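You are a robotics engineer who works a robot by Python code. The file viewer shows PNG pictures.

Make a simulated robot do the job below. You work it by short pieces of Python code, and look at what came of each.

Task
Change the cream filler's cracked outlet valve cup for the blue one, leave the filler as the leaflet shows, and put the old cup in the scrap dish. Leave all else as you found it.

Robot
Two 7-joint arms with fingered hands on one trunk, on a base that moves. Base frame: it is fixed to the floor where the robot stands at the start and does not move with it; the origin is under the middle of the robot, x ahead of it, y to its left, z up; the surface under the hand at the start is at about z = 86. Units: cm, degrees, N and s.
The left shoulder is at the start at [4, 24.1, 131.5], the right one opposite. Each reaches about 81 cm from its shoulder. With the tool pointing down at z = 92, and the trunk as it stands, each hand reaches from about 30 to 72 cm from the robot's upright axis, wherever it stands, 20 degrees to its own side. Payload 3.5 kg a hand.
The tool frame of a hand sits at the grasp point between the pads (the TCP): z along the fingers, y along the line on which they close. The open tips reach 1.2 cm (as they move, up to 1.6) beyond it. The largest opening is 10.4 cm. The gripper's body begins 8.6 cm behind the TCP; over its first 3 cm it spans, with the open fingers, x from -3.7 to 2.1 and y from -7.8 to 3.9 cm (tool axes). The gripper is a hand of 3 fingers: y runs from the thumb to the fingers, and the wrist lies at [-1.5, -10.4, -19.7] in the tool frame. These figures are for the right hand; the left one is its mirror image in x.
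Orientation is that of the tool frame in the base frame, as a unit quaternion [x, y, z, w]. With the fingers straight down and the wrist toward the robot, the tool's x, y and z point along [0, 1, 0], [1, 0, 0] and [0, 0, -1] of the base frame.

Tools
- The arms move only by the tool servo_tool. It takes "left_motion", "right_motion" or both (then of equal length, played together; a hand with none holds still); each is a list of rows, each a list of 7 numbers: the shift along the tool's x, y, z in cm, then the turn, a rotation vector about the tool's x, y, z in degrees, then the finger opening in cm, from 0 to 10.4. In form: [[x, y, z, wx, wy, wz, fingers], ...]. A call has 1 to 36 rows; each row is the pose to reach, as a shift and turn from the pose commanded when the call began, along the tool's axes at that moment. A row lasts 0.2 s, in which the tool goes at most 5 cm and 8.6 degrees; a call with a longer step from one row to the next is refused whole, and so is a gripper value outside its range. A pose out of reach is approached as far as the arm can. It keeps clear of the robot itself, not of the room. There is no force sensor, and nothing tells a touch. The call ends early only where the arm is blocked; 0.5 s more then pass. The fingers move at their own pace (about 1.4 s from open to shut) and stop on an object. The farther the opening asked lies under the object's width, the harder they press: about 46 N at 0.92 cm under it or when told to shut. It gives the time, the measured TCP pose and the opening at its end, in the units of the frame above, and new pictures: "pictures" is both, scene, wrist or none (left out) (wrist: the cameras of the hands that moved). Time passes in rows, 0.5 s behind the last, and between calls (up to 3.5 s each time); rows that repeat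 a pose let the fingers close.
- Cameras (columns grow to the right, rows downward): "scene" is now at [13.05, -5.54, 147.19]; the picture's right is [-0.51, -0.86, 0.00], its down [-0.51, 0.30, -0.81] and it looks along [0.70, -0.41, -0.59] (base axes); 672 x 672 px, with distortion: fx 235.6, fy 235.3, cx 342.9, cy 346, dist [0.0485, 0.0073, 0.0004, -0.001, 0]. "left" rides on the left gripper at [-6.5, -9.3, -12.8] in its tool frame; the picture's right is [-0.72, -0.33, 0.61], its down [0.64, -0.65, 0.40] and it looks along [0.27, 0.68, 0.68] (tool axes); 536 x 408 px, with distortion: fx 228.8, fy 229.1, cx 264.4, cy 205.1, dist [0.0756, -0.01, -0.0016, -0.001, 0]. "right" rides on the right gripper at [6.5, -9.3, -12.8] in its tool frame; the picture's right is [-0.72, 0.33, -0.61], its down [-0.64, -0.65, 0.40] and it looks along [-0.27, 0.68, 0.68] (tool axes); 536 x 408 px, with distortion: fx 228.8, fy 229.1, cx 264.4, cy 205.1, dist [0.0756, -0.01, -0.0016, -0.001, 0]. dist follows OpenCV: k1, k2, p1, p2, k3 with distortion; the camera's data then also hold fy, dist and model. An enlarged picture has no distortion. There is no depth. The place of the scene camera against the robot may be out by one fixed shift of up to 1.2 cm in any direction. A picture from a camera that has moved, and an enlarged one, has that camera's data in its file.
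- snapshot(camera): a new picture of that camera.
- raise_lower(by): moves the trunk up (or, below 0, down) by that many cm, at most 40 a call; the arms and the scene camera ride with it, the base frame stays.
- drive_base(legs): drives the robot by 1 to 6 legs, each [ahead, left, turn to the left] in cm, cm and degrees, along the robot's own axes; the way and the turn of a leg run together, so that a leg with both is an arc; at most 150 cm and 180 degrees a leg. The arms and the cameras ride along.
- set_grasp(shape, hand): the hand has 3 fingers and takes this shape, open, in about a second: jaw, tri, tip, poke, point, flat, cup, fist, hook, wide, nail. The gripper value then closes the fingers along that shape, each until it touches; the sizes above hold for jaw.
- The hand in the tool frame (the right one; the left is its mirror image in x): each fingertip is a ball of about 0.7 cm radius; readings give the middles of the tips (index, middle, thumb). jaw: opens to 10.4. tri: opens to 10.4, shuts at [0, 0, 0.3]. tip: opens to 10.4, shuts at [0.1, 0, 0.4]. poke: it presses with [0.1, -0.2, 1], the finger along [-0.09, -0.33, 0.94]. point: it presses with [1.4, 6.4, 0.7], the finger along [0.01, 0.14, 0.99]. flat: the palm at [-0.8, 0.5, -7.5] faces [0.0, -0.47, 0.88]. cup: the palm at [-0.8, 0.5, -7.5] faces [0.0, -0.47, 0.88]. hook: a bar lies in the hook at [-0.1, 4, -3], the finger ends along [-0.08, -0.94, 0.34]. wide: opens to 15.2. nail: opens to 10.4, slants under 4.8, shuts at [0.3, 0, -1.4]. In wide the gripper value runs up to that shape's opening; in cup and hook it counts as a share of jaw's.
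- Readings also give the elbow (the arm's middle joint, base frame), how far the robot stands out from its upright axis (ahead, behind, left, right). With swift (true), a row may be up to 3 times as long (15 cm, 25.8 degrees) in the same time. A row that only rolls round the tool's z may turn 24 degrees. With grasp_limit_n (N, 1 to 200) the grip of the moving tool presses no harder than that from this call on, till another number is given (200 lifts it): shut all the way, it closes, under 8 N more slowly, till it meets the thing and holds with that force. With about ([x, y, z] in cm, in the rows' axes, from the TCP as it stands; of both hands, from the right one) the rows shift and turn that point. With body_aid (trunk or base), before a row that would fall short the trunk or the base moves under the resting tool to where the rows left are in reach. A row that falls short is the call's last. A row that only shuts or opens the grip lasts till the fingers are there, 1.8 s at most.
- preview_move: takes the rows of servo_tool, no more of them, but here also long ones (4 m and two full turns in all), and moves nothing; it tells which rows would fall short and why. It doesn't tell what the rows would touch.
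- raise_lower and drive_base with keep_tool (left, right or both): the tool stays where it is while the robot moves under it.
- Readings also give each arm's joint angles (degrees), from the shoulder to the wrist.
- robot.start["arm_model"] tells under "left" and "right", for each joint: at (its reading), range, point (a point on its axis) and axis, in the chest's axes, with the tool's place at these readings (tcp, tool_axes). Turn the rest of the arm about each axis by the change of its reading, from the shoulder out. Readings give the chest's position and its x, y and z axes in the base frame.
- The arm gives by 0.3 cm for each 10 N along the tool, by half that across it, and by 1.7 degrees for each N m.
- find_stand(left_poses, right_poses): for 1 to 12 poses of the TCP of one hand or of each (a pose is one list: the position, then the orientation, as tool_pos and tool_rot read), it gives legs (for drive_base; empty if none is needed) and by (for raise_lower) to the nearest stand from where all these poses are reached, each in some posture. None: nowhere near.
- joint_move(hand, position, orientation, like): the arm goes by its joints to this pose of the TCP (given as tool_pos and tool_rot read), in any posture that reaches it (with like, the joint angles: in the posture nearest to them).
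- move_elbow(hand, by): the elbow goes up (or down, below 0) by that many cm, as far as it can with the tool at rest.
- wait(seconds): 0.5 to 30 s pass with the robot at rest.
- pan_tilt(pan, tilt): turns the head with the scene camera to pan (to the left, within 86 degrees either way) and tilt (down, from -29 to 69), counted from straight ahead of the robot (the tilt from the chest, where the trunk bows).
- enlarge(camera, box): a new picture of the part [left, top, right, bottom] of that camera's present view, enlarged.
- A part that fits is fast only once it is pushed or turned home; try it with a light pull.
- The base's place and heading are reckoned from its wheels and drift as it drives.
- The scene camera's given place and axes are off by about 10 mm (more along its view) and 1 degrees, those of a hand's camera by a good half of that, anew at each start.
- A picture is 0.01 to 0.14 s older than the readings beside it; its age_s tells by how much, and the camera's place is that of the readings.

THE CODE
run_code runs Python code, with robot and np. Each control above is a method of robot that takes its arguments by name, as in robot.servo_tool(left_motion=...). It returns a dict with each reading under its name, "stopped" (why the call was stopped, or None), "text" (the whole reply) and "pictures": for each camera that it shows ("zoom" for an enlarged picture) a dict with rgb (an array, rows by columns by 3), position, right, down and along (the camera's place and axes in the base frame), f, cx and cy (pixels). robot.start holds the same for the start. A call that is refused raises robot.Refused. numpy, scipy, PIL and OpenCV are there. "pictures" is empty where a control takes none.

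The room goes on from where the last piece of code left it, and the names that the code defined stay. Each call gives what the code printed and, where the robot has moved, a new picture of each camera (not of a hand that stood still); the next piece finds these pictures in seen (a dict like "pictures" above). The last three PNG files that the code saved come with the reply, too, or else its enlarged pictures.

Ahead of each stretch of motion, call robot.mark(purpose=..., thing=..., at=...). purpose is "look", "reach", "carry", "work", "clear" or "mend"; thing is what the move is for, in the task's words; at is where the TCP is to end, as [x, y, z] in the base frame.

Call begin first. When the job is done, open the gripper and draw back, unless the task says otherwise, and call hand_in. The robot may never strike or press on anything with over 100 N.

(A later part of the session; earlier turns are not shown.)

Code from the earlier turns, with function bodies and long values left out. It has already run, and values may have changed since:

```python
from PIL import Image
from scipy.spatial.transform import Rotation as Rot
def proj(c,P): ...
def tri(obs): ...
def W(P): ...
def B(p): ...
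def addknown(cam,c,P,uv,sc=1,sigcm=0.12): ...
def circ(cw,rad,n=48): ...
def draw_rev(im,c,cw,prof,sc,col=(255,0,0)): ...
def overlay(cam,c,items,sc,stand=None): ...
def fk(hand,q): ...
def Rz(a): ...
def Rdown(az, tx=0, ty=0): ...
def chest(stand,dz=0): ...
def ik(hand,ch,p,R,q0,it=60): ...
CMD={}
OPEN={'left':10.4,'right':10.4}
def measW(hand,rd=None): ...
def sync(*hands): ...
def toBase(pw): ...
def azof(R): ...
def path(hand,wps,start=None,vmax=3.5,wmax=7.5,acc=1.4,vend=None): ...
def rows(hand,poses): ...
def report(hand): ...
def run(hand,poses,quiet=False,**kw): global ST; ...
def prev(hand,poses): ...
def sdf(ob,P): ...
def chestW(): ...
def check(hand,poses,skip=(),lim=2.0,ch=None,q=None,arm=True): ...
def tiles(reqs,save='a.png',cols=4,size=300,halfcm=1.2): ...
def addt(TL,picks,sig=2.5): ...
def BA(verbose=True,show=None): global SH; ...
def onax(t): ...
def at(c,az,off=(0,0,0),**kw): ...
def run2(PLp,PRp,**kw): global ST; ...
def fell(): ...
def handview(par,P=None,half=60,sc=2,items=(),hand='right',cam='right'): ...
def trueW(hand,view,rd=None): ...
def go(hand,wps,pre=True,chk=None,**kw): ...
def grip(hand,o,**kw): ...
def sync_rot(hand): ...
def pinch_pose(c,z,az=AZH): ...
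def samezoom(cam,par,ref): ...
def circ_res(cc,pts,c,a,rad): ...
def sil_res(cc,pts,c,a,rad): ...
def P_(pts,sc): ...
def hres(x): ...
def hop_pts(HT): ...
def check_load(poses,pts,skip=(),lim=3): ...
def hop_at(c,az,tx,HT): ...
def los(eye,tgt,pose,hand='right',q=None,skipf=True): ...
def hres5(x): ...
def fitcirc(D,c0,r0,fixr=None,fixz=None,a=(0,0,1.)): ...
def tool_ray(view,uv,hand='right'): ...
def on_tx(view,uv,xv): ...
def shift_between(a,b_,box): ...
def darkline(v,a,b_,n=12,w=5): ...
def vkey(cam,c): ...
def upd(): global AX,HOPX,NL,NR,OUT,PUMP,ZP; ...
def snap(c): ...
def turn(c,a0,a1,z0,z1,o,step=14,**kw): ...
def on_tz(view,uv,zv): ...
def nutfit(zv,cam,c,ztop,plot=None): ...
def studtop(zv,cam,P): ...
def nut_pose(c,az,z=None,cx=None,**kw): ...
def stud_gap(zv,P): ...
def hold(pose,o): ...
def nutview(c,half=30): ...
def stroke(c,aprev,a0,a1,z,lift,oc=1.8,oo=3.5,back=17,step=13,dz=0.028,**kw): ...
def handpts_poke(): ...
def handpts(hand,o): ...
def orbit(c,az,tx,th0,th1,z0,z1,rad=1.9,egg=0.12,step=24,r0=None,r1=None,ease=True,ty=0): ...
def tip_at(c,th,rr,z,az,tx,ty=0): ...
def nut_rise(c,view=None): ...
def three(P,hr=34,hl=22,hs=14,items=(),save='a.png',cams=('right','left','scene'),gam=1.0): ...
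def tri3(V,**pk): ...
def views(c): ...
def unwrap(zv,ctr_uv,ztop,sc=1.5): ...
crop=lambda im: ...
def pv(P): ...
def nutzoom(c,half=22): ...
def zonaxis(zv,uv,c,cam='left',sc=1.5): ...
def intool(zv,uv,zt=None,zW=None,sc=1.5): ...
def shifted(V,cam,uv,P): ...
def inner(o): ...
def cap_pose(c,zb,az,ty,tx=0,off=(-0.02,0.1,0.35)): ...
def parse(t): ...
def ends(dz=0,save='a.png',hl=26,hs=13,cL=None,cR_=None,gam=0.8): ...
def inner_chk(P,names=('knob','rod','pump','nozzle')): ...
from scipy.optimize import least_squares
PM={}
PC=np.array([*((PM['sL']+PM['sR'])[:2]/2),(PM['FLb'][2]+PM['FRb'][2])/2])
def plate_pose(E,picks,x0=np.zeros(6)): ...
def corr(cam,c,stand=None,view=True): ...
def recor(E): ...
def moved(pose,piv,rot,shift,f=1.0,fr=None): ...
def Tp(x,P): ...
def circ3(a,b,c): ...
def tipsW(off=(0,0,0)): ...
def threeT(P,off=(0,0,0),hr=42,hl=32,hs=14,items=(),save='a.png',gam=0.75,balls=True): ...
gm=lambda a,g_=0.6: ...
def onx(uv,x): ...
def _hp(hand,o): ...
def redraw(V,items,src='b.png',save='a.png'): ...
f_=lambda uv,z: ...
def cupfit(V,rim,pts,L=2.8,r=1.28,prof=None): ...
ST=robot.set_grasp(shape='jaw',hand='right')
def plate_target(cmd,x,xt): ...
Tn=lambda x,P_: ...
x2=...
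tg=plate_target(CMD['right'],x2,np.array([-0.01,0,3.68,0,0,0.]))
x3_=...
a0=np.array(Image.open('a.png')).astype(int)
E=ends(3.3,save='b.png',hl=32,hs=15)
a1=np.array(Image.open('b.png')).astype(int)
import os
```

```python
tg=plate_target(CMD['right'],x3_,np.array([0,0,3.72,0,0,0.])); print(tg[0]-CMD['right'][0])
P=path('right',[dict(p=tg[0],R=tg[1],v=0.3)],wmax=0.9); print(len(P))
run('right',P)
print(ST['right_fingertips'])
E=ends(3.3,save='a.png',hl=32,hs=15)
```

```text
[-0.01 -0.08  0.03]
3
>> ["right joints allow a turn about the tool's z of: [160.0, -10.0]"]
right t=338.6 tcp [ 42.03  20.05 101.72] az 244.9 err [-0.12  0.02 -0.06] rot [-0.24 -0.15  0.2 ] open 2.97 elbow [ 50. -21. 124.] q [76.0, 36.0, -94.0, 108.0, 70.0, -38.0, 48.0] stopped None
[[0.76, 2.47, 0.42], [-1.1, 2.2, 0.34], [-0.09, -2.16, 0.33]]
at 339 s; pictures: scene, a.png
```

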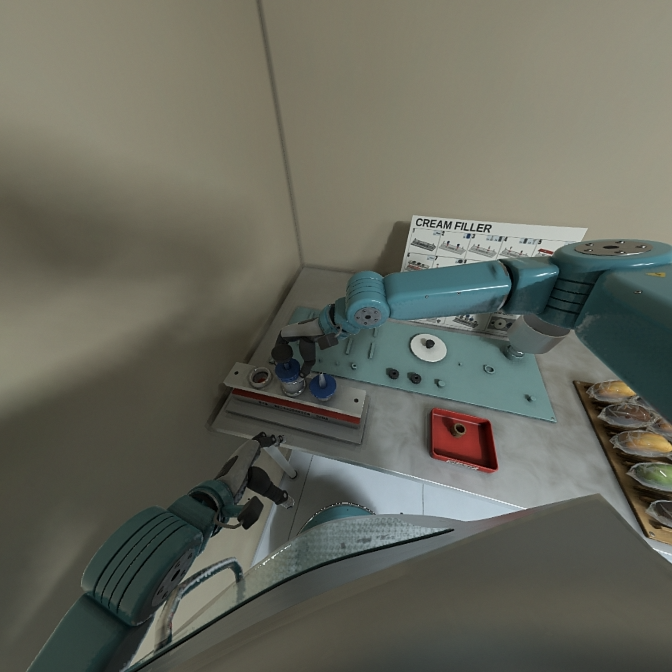

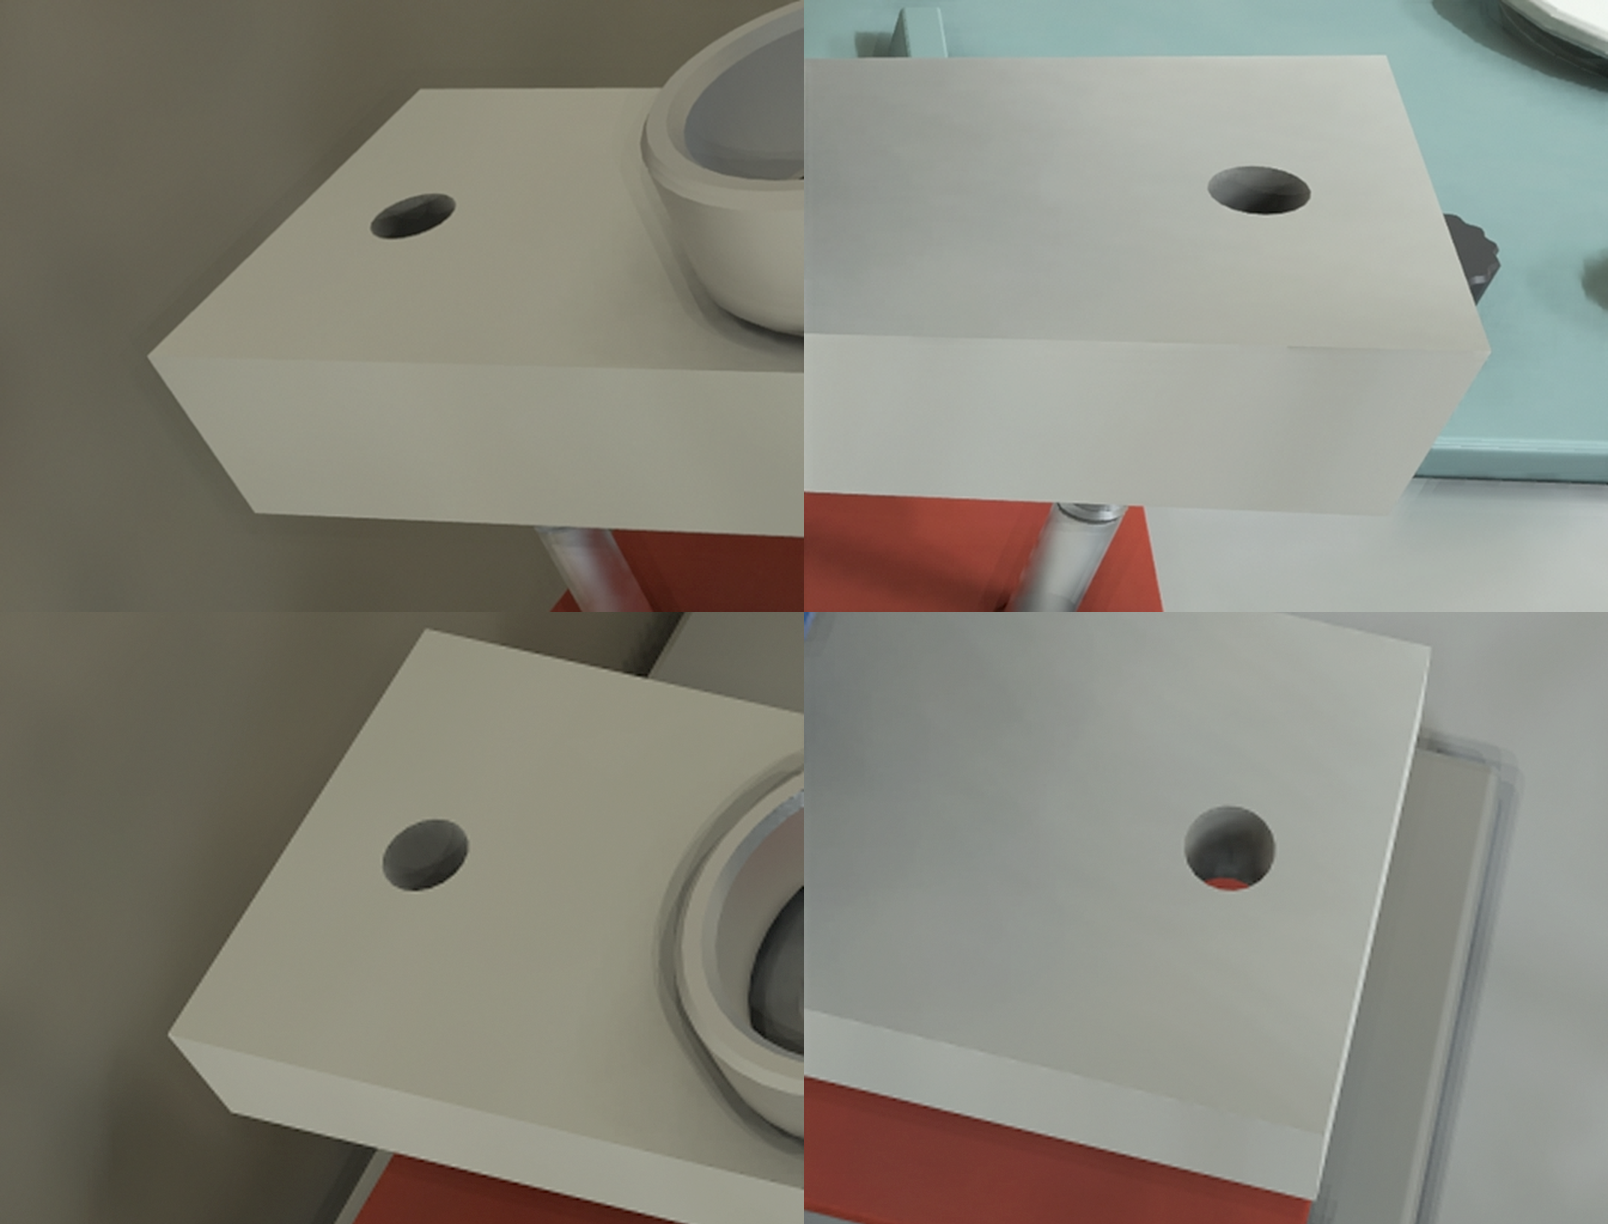

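```python
x4=plate_pose(E,dict(leftL=dict(FL=(148,355.5),BL=(421,88.5),FLb=(255,512),hL=(413,216)),leftR=dict(FR=(1491,352),BR=(1386,55.5),FRb=(1391,516),hR=(1259.5,190)),sceneL=dict(FL=(167,1033),BL=(427,628),FLb=(232,1112),hL=(425.5,855)),sceneR=dict(BR=(1431,647),FRb=(1314,1200),hR=(1230,848))),np.array([0,0,3.7,0,0,0.]))
```

```text
shift [ 0.02 -0.13  3.71] rot [-0.51 -0.19 -0.36] rms px 1.6 max 3.1
 hole L lower end vs stud top [ 0.1  -0.1   0.22]
 hole R lower end vs stud top [-0.1  -0.19  0.43]
at 339 s; pictures: none, as the robot has not moved
```

```python
tg=plate_target(CMD['right'],x4,np.array([0,0,3.52,-0.1,0,-0.05])); print(tg[0]-CMD['right'][0])
p0,R0=CMD['right']; o=OPEN['right']
def blend(a,b,n,o):
    rv=Rot.from_matrix(b[1]@a[1].T).as_rotvec()
    return [(a[0]+(b[0]-a[0])*s,Rot.from_rotvec(rv*s).as_matrix()@a[1],o) for s in (0.5-0.5*np.cos(np.pi*np.arange(1,n+1)/n))]
run('right',blend((p0,R0),tg,4,o))
print(ST['right_fingertips'])
E=ends(3.3,save='a.png',hl=32,hs=15)
```

```text
[ 0.01  0.08 -0.2 ]
>> ["right joints allow a turn about the tool's z of: [160.0, -10.0]"]
right t=339.5 tcp [ 42.03  20.14 101.49] az 245.0 err [-0.12  0.04 -0.1 ] rot [-0.04 -0.38  0.01] open 2.95 elbow [ 50. -21. 123.] q [76.0, 36.0, -93.0, 108.0, 69.0, -37.0, 48.0] stopped None
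[[0.76, 2.47, 0.42], [-1.1, 2.2, 0.34], [0.11, -2.17, 0.27]]
at 340 s; pictures: scene, a.png
```

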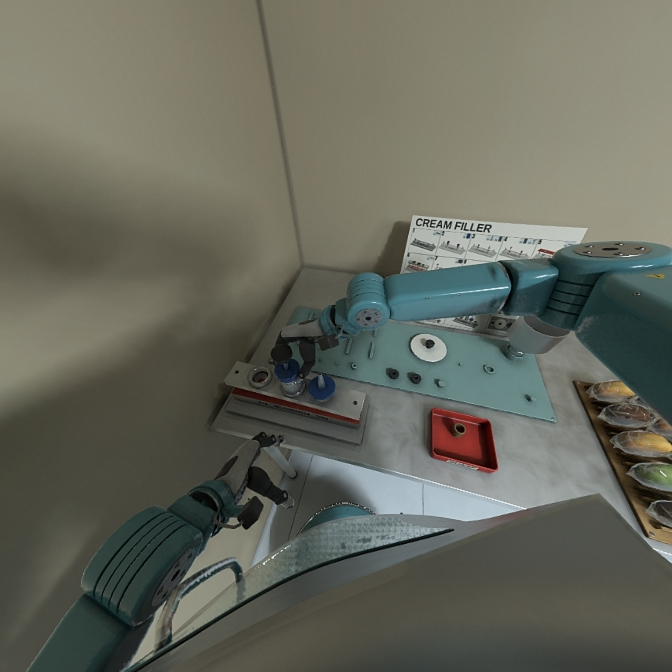

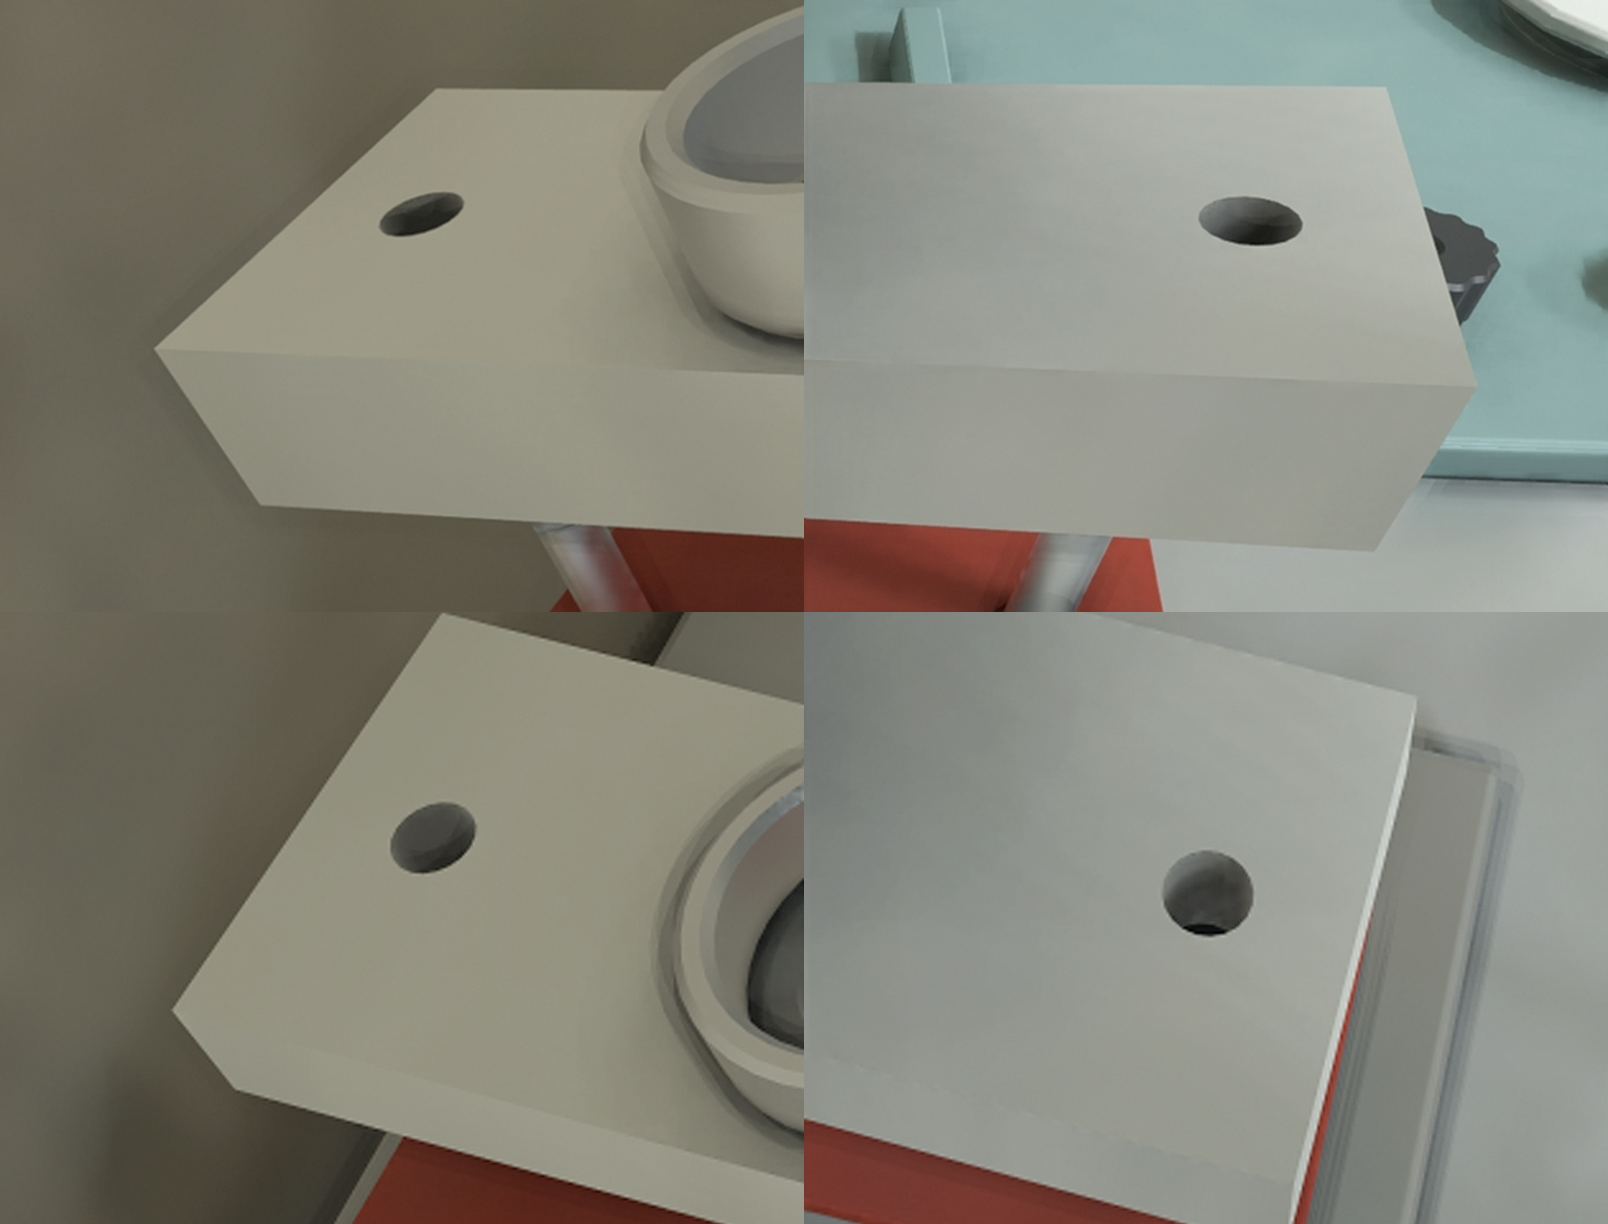

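```python
x5=plate_pose(E,dict(leftL=dict(FL=(155,348),BL=(436.5,88.5),FLb=(261,504),hL=(421.5,214)),leftR=dict(FR=(1477,387),BR=(1386,87),FRb=(1375,551),hR=(1251,221)),sceneL=dict(FL=(172,1010),BL=(443,613),FLb=(236,1089),hL=(433,837.5)),sceneR=dict(BR=(1417,696),hR=(1208,893))),np.array([0,0,3.6,0,0,0.]))
print(ST['text'][:1500])
```

```text
shift [-0.11 -0.01  3.63] rot [-0.62  0.24 -1.95] rms px 1.3 max 2.9
 hole L lower end vs stud top [ 0.36 -0.01  0.1 ]
 hole R lower end vs stud top [-0.62 -0.05  0.38]
time_s: 339.5
left_tool_pos: [46.41, -6.43, 92.15]
left_tool_rot: [0.614, 0.738, -0.24, 0.144]
left_opening: 10.37
left_shape: jaw
left_fingertips: [[-0.62, 5.75, 0.27], [1.12, 5.87, 0.36], [0.02, -5.88, 0.17]]
left_joint angles: [-16.8, 22.5, -32.7, 137.4, 4.8, -69.4, 57.7]
left_elbow: [15.43, 20.2, 103.76]
right_tool_pos: [61.8, -10.65, 101.49]
right_tool_rot: [0.409, 0.878, 0.09, -0.232]
right_opening: 2.95
right_shape: jaw
right_fingertips: [[0.76, 2.47, 0.42], [-1.1, 2.2, 0.34], [0.11, -2.17, 0.27]]
right_joint angles: [75.8, 36.2, -93.4, 107.5, 69.3, -37.3, 48.0]
right_elbow: [52.23, -51.46, 123.49]
right joints allow a turn about the tool's z of: [160.0, -10.0]
trunk travel left (down, up): [-41.1, 34.3]
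robot x, y, heading: [20.7, -13.68, 3.7]
stands out: [48.1, 24.0, 41.2, 45.6]
chest position: [23.18, -13.52, 131.59]
chest axes: [[0.9964, 0.0626, -0.0572], [-0.0627, 0.998, 0.0], [0.0571, 0.0036, 0.9984]]
head pan, tilt: [-15.0, 52.0]
at 340 s; pictures: none, as the robot has not moved
```

```python
from scipy.ndimage import map_coordinates, gaussian_filter
def find_hole(cc,rgb,Pw,Rm,rng=70):
    t=np.linspace(0,2*np.pi,48,endpoint=False)
    ring=lambda r:proj(cc,B(Pw+(np.c_[np.cos(t),np.sin(t),0*t]*r)@Rm.T))
    c0=proj(cc,B(Pw)); a=ring(0.44)-c0; b=ring(0.56)-c0
    g=np.log(gaussian_filter(rgb.astype(float).mean(2),0.8)+5)
    def score(C):
        A=C[:,None]+a; Bq=C[:,None]+b
        d=map_coordinates(g,[Bq[...,1],Bq[...,0]],order=1,mode='nearest')-map_coordinates(g,[A[...,1],A[...,0]],order=1,mode='nearest')
        return np.tanh(np.abs(d)/0.12).mean(1)-0.5*np.abs(np.tanh(np.minimum(d,0)/0.12)).mean(1)
    G=np.stack(np.meshgrid(np.arange(-rng,rng+1,1.5),np.arange(-rng,rng+1,1.5)),-1).reshape(-1,2)+c0
    s=score(G); m=s>s.max()-0.03; near=np.linalg.norm(G-G[s.argmax()],axis=1)<8; c=G[m&near].mean(0)
    return c,s.max()
def auto_plate(x0,dz=None,save='a.png',quiet=False):
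    E=ends(x0[2]-0.3 if dz is None else dz,save=save,hl=32,hs=15); Rm=Rot.from_rotvec(np.radians(x0[3:])).as_matrix(); H={}
    for n in 'LR':
        Pw=Tn(x0,PM['h'+n]); obs=[]
        for cam in ('left','scene'):
            cc=E[cam+n][0]; c,s=find_hole(cc,E[cam+n][2]['rgb'],Pw,Rm); obs.append((cc,c))
            if s<0.6: print('weak',cam,n,s)
        P,e=tri(obs); H[n]=W(P)
        if max(e)>0.06: print('err',n,e)
    f=lambda x:np.r_[Tn(x,PM['hL'])-H['L'],Tn(x,PM['hR'])-H['R'],(x[4]-x0[4])]
    x=least_squares(f,x0).x
    lo={n:Tn(x,np.array([*PM['h'+n][:2],PC[2]]))-PM['s'+n] for n in 'LR'}
    if not quiet: print('t',ST['time_s'],'x',x,'L',lo['L'],'R',lo['R'])
    return x,lo,E
x,lo,E=auto_plate(x5,save='/tmp/e.png')
```

```text
t 339.5 x [-0.13 -0.01  3.64 -0.61  0.24 -1.93] L [ 0.34 -0.    0.11] R [-0.63 -0.04  0.39]
at 340 s; pictures: e.png
```

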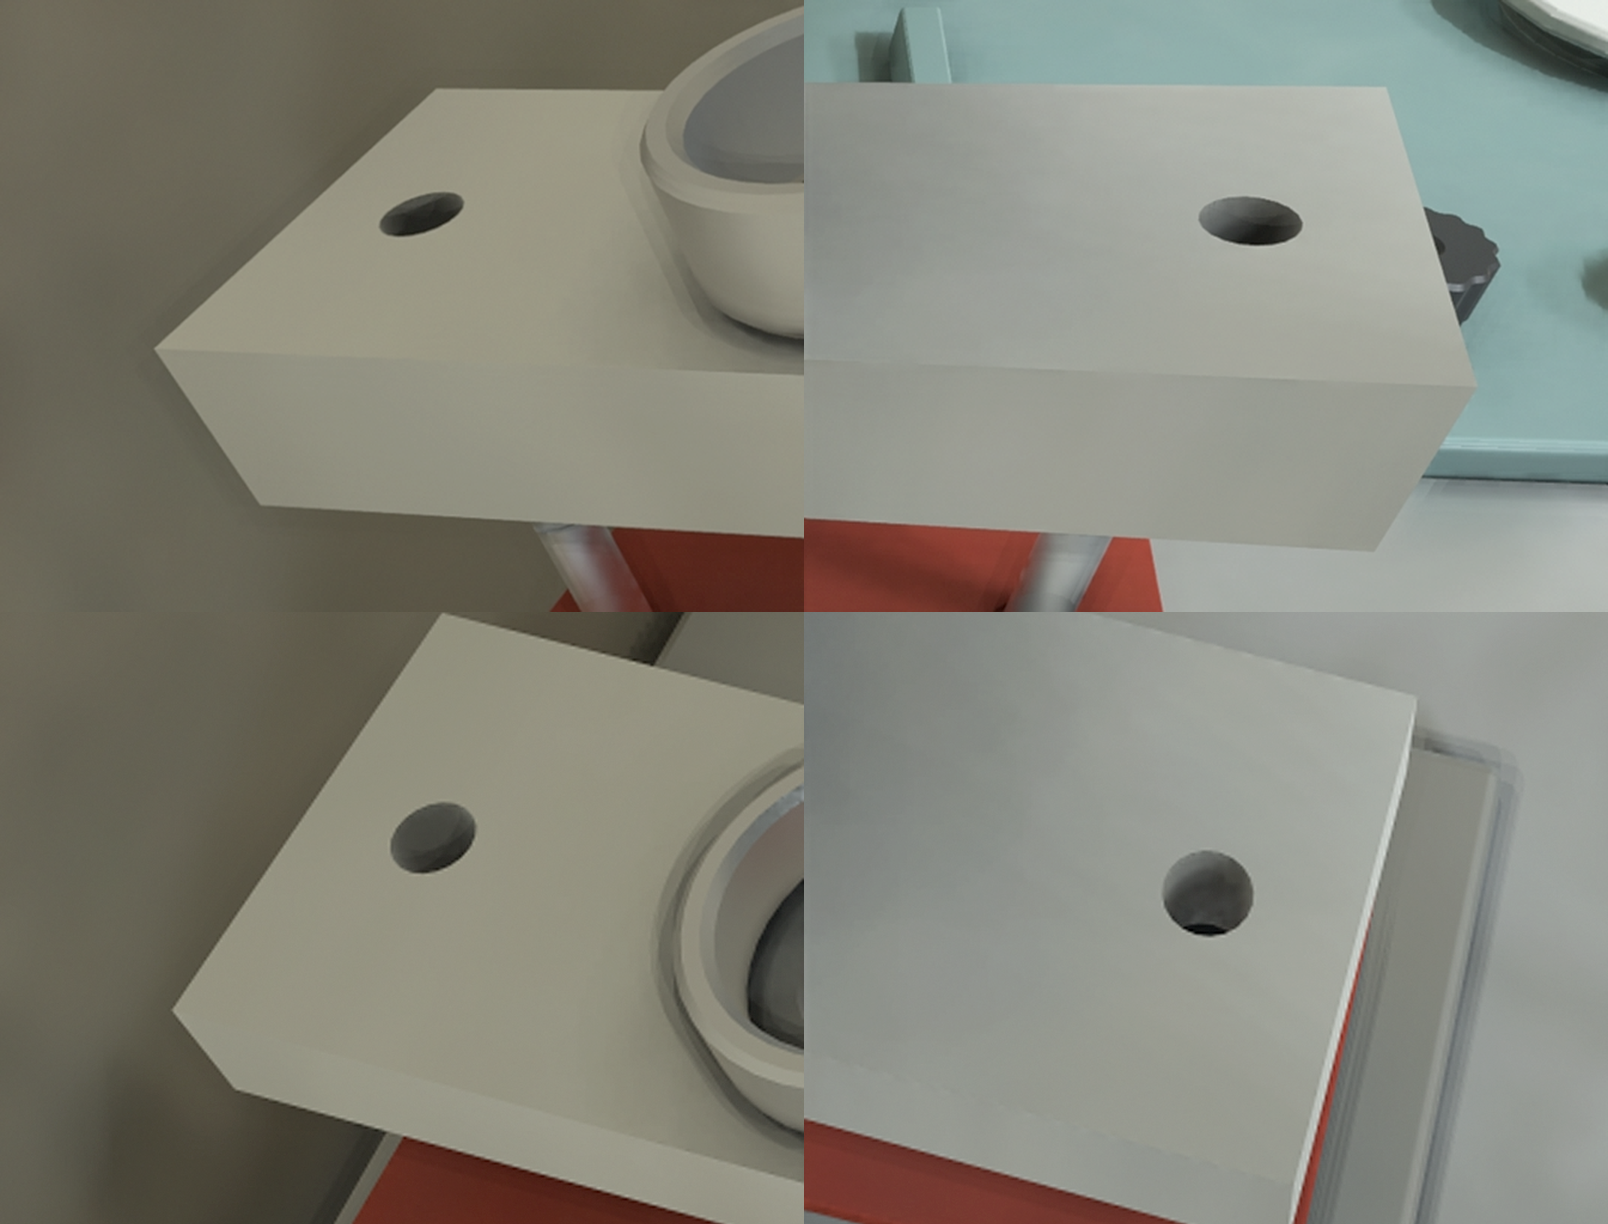

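```python
def step_plate(x,dx,n=4):
    tg=plate_target(CMD['right'],x,x+np.array(dx,float)); run('right',blend(CMD['right'],tg,n,OPEN['right']),quiet=True)
    print('tips',ST['right_fingertips'],'meas',measW('right')[0],'cmd',CMD['right'][0])
    return auto_plate(x+np.array(dx,float),save='a.png')
x,lo,E=step_plate(x,[0.05,0,-0.2,-1.0,-0.2,1.1],5)
```

```text
>> ["right joints allow a turn about the tool's z of: [170.0, -10.0]"]
tips [[0.6, 2.4, 0.46], [-1.24, 2.18, 0.25], [0.11, -2.17, 0.27]] meas [ 42.18  20.25 101.33] cmd [ 42.19  20.24 101.39]
t 340.8 x [-0.12  0.2   3.46 -0.04  0.04 -1.6 ] L [0.27 0.21 0.08] R [-0.54  0.15  0.06]
at 341 s; pictures: scene, a.png
```

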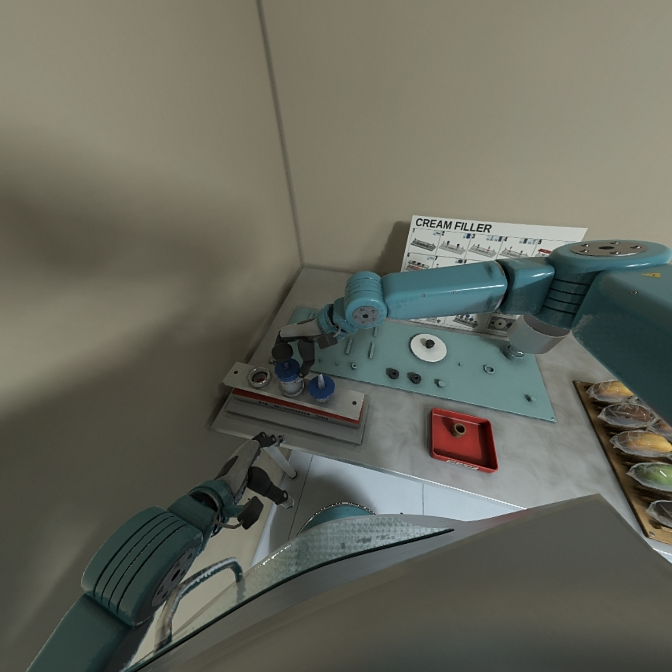

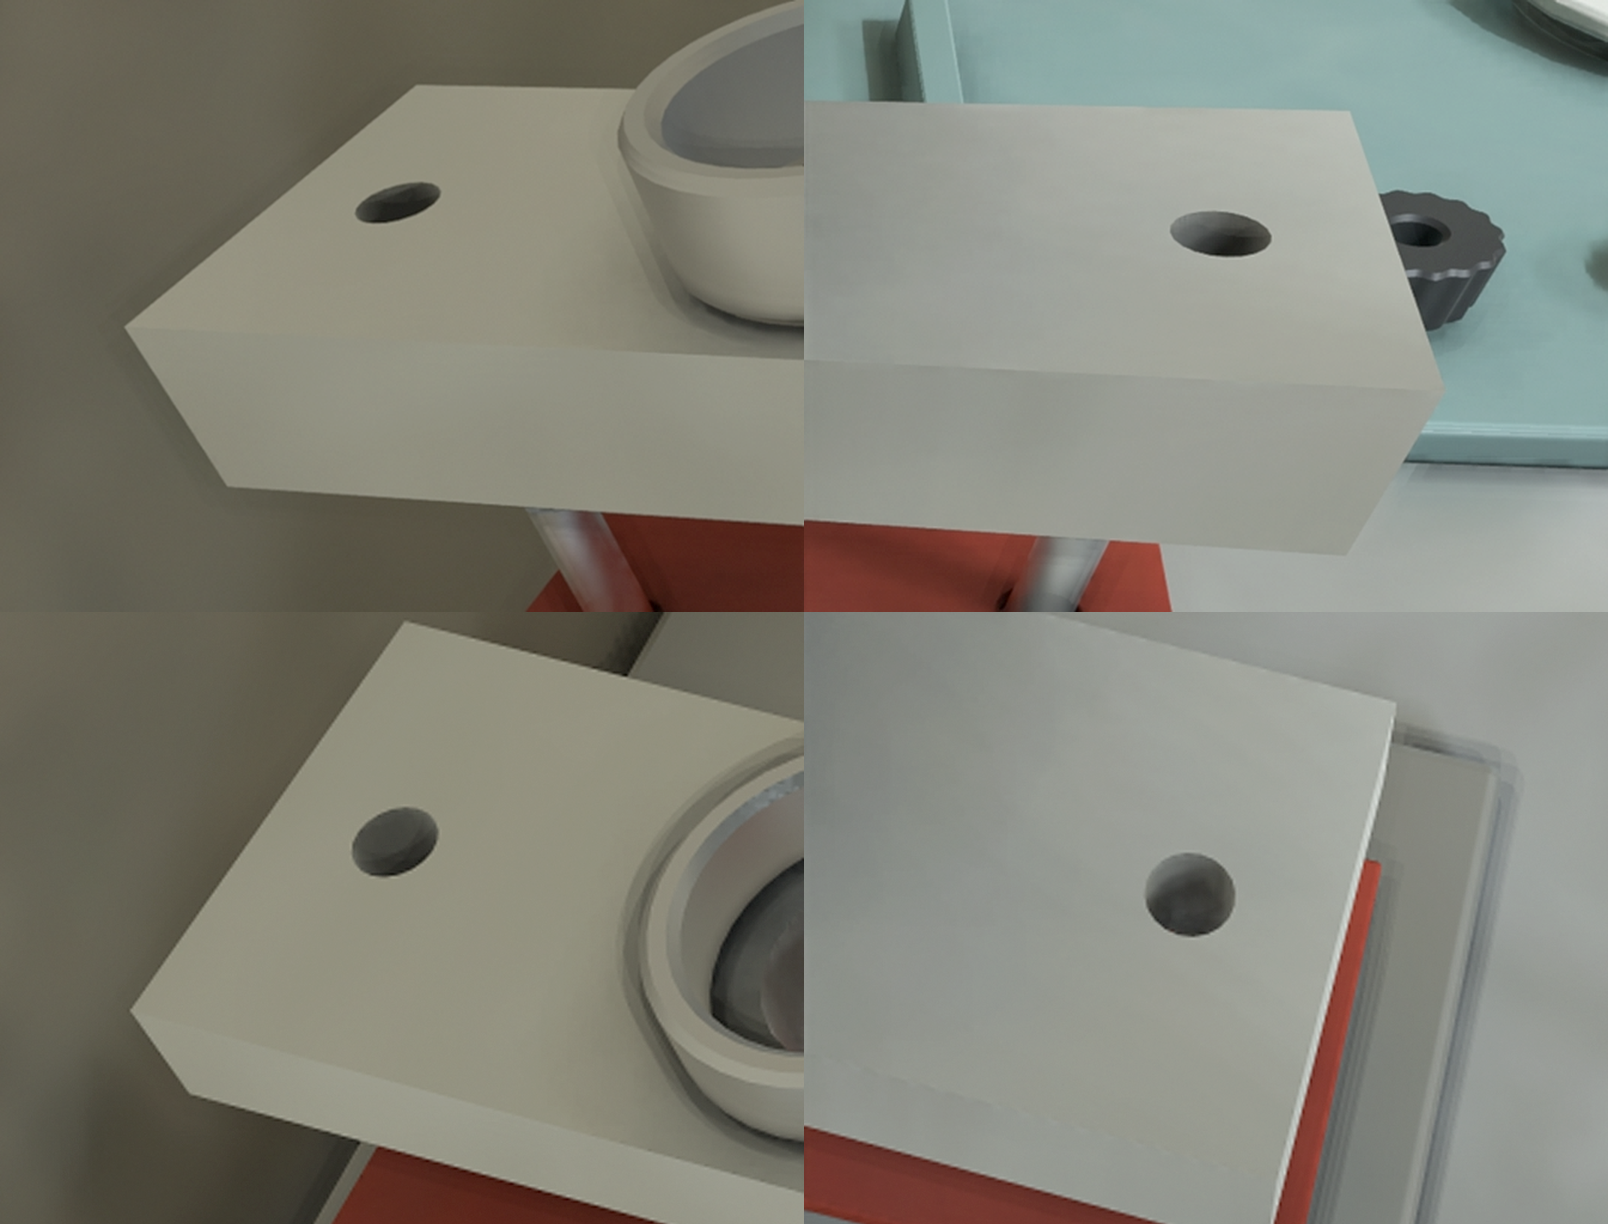

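```python
x,lo,E=step_plate(x,[0.11,-0.17,0.0,0.4,0,1.4],5)
```

```text
>> ["right joints allow a turn about the tool's z of: [180.0, -10.0]"]
tips [[0.6, 2.4, 0.46], [-1.17, 2.21, 0.42], [0.01, -2.15, 0.33]] meas [ 42.19  20.13 101.23] cmd [ 42.31  20.03 101.39]
t 342.3 x [ 0.04 -0.09  3.33 -0.98  0.04 -0.04] L [ 0.04 -0.06 -0.29] R [-0.   -0.15  0.16]
at 342 s; pictures: scene, a.png
```

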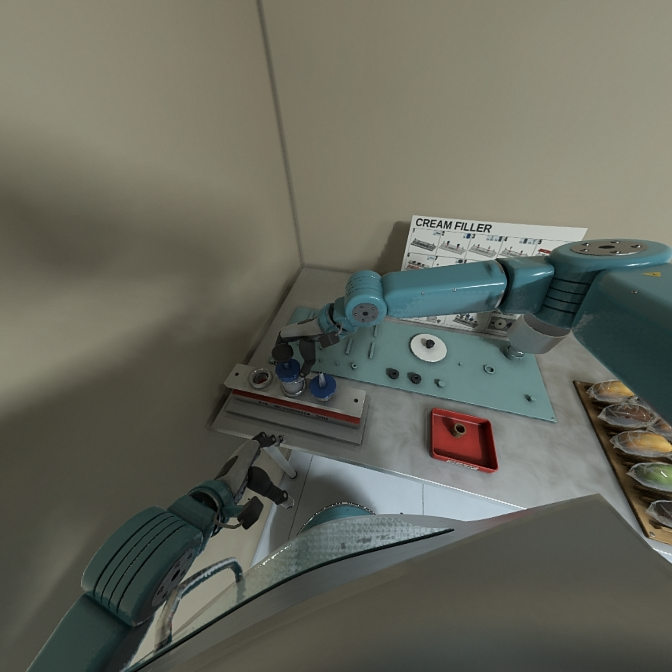

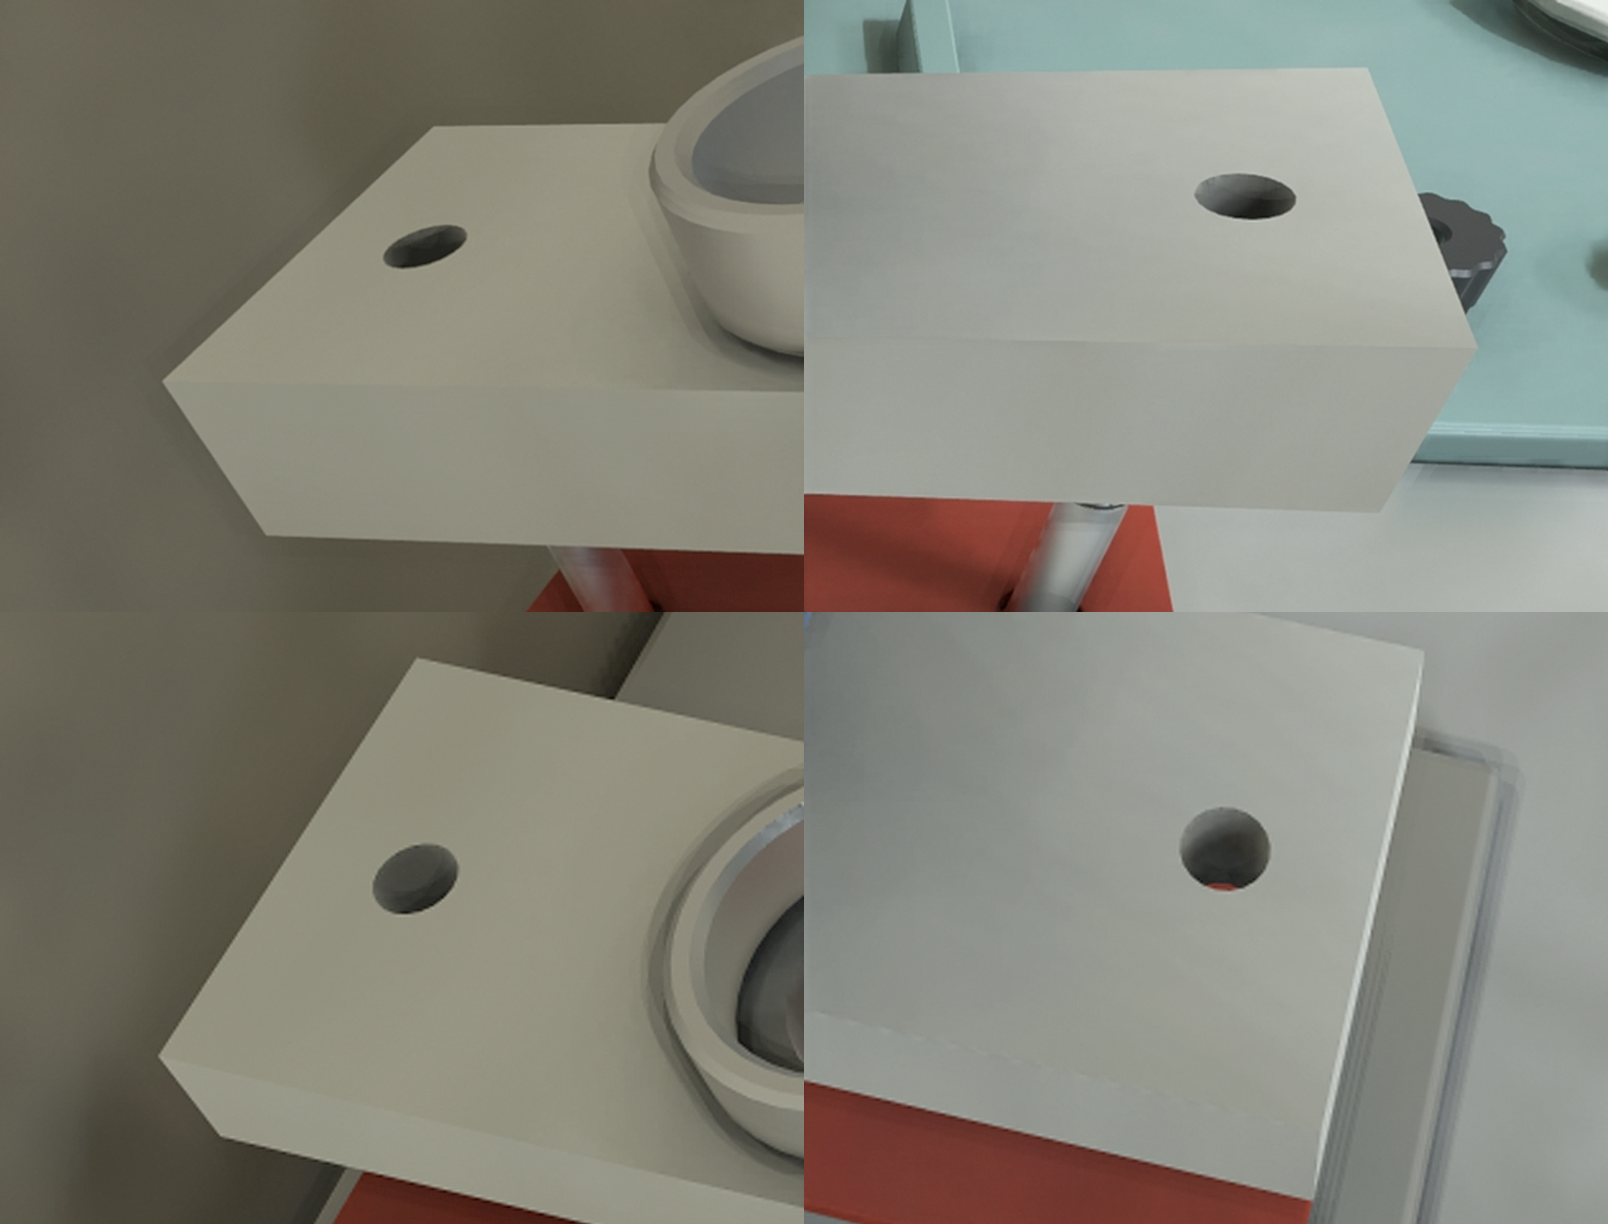

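```python
x,lo,E=step_plate(x,[-0.02,0.08,-0.75,0.6,0,0.0],5)
```

```text
>> ["right joints allow a turn about the tool's z of: [180.0, -10.0]"]
tips [[0.6, 2.4, 0.46], [-1.05, 2.21, 0.28], [0.01, -2.15, 0.33]] meas [ 42.24  20.03 100.51] cmd [ 42.29  20.04 100.64]
t 343.7 x [ 0.04 -0.09  2.55 -0.31  0.04  0.37] L [-0.07 -0.06 -0.9 ] R [ 0.1  -0.15 -0.78]
at 344 s; pictures: scene, right, a.png
```

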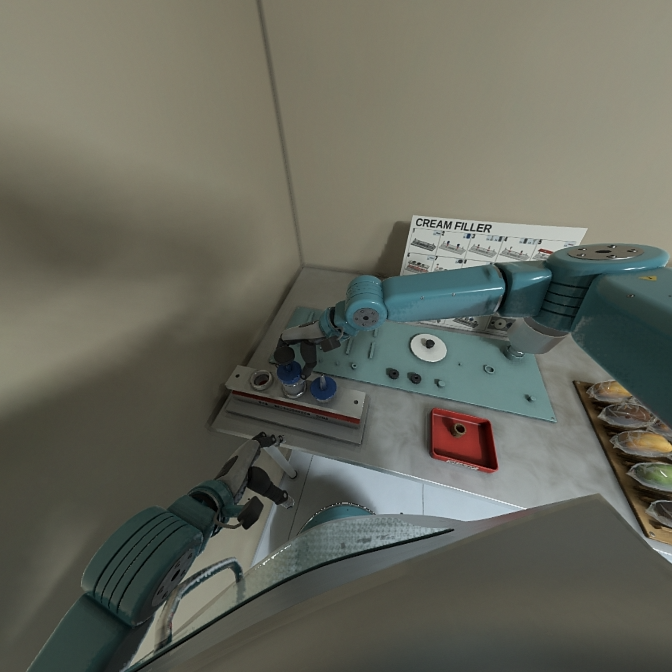

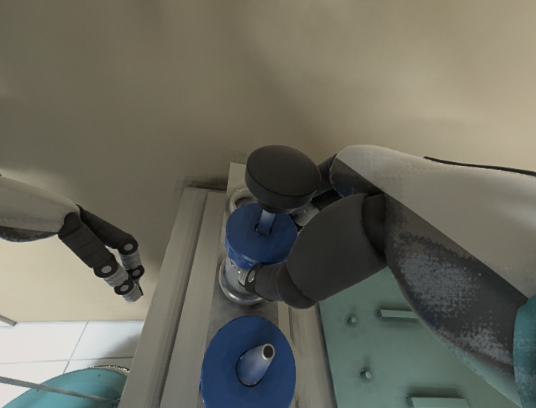

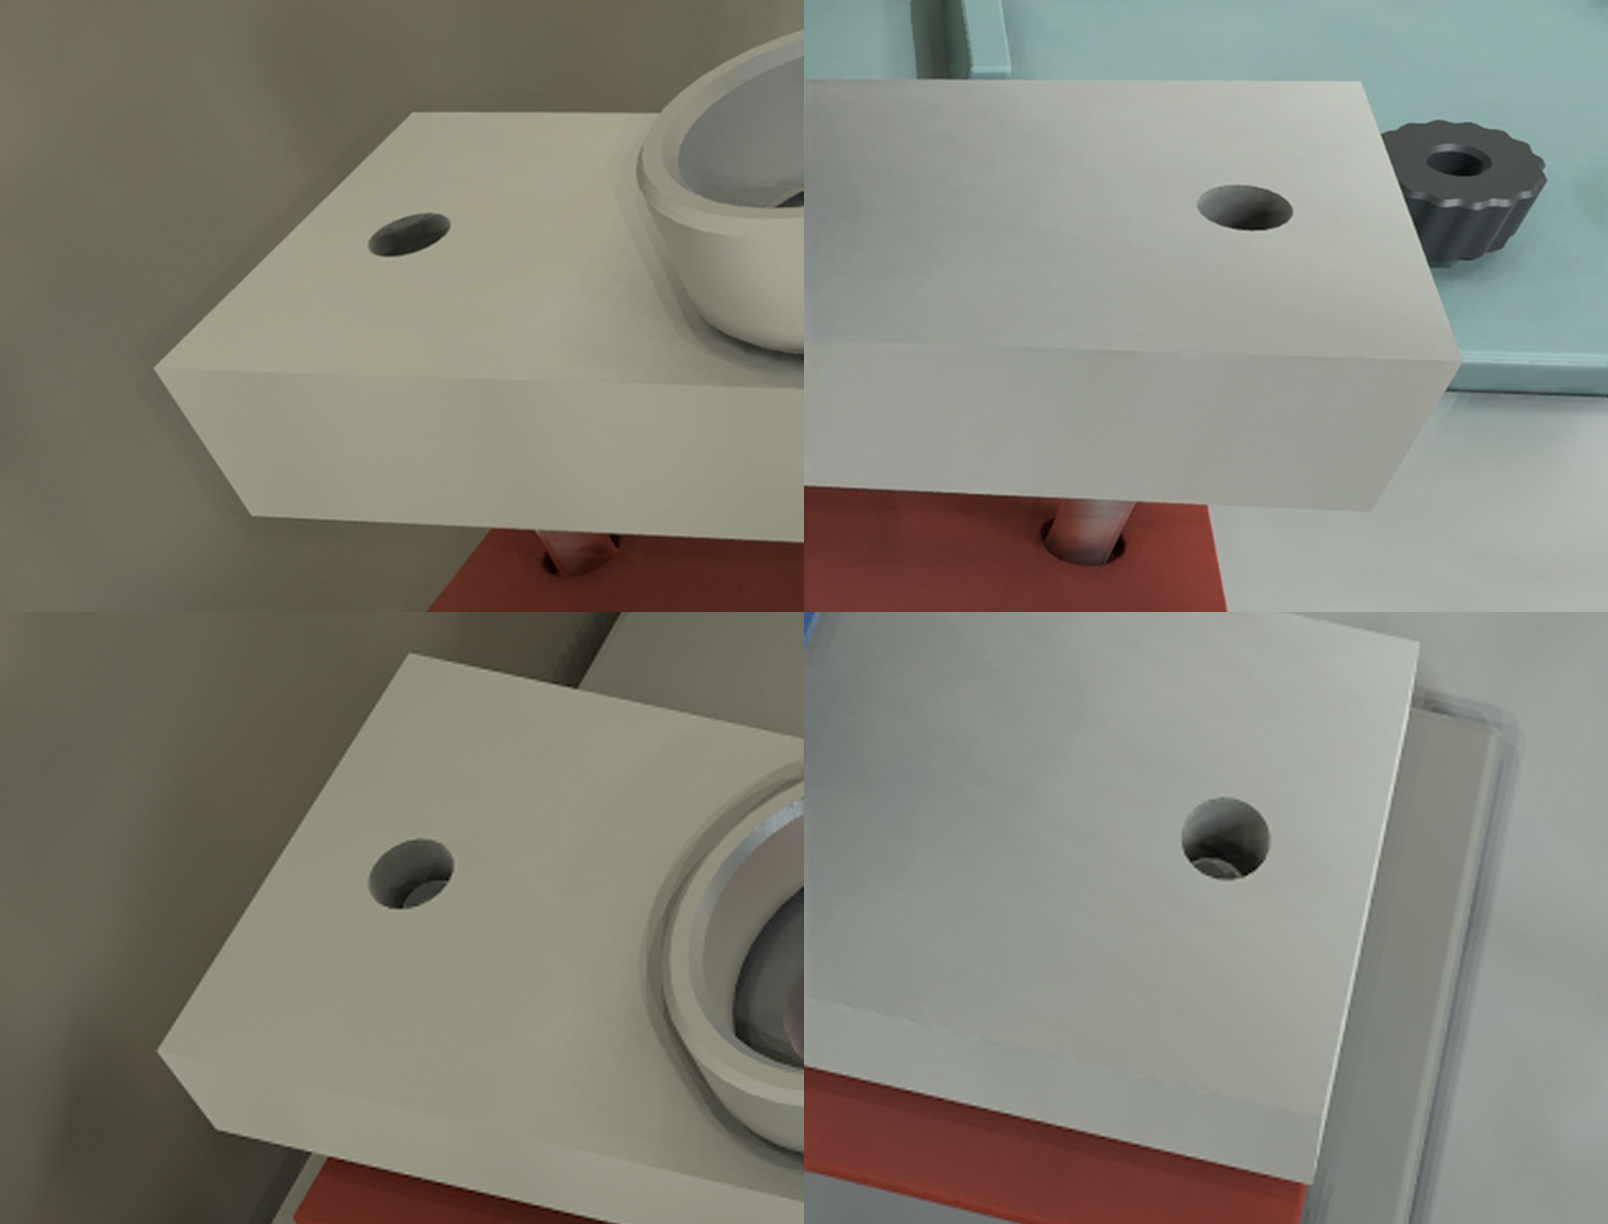

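```python
x,lo,E=step_plate(x,[-0.04,0.08,-2.45,0.25,0,-0.3],12)
```

```text
>> ["right joints allow a turn about the tool's z of: [170.0, 0.0]"]
tips [[0.66, 2.29, 0.44], [-1.05, 2.21, 0.28], [0.06, -2.11, 0.17]] meas [42.3  20.02 98.04] cmd [42.25 20.09 98.19]
err R [0.21, 0.21]
t 346.2 x [0.19 0.03 0.07 0.14 0.04 0.87] L [-0.04  0.06 -3.26] R [ 0.38 -0.04 -3.37]
at 346 s; pictures: scene, right, a.png
```

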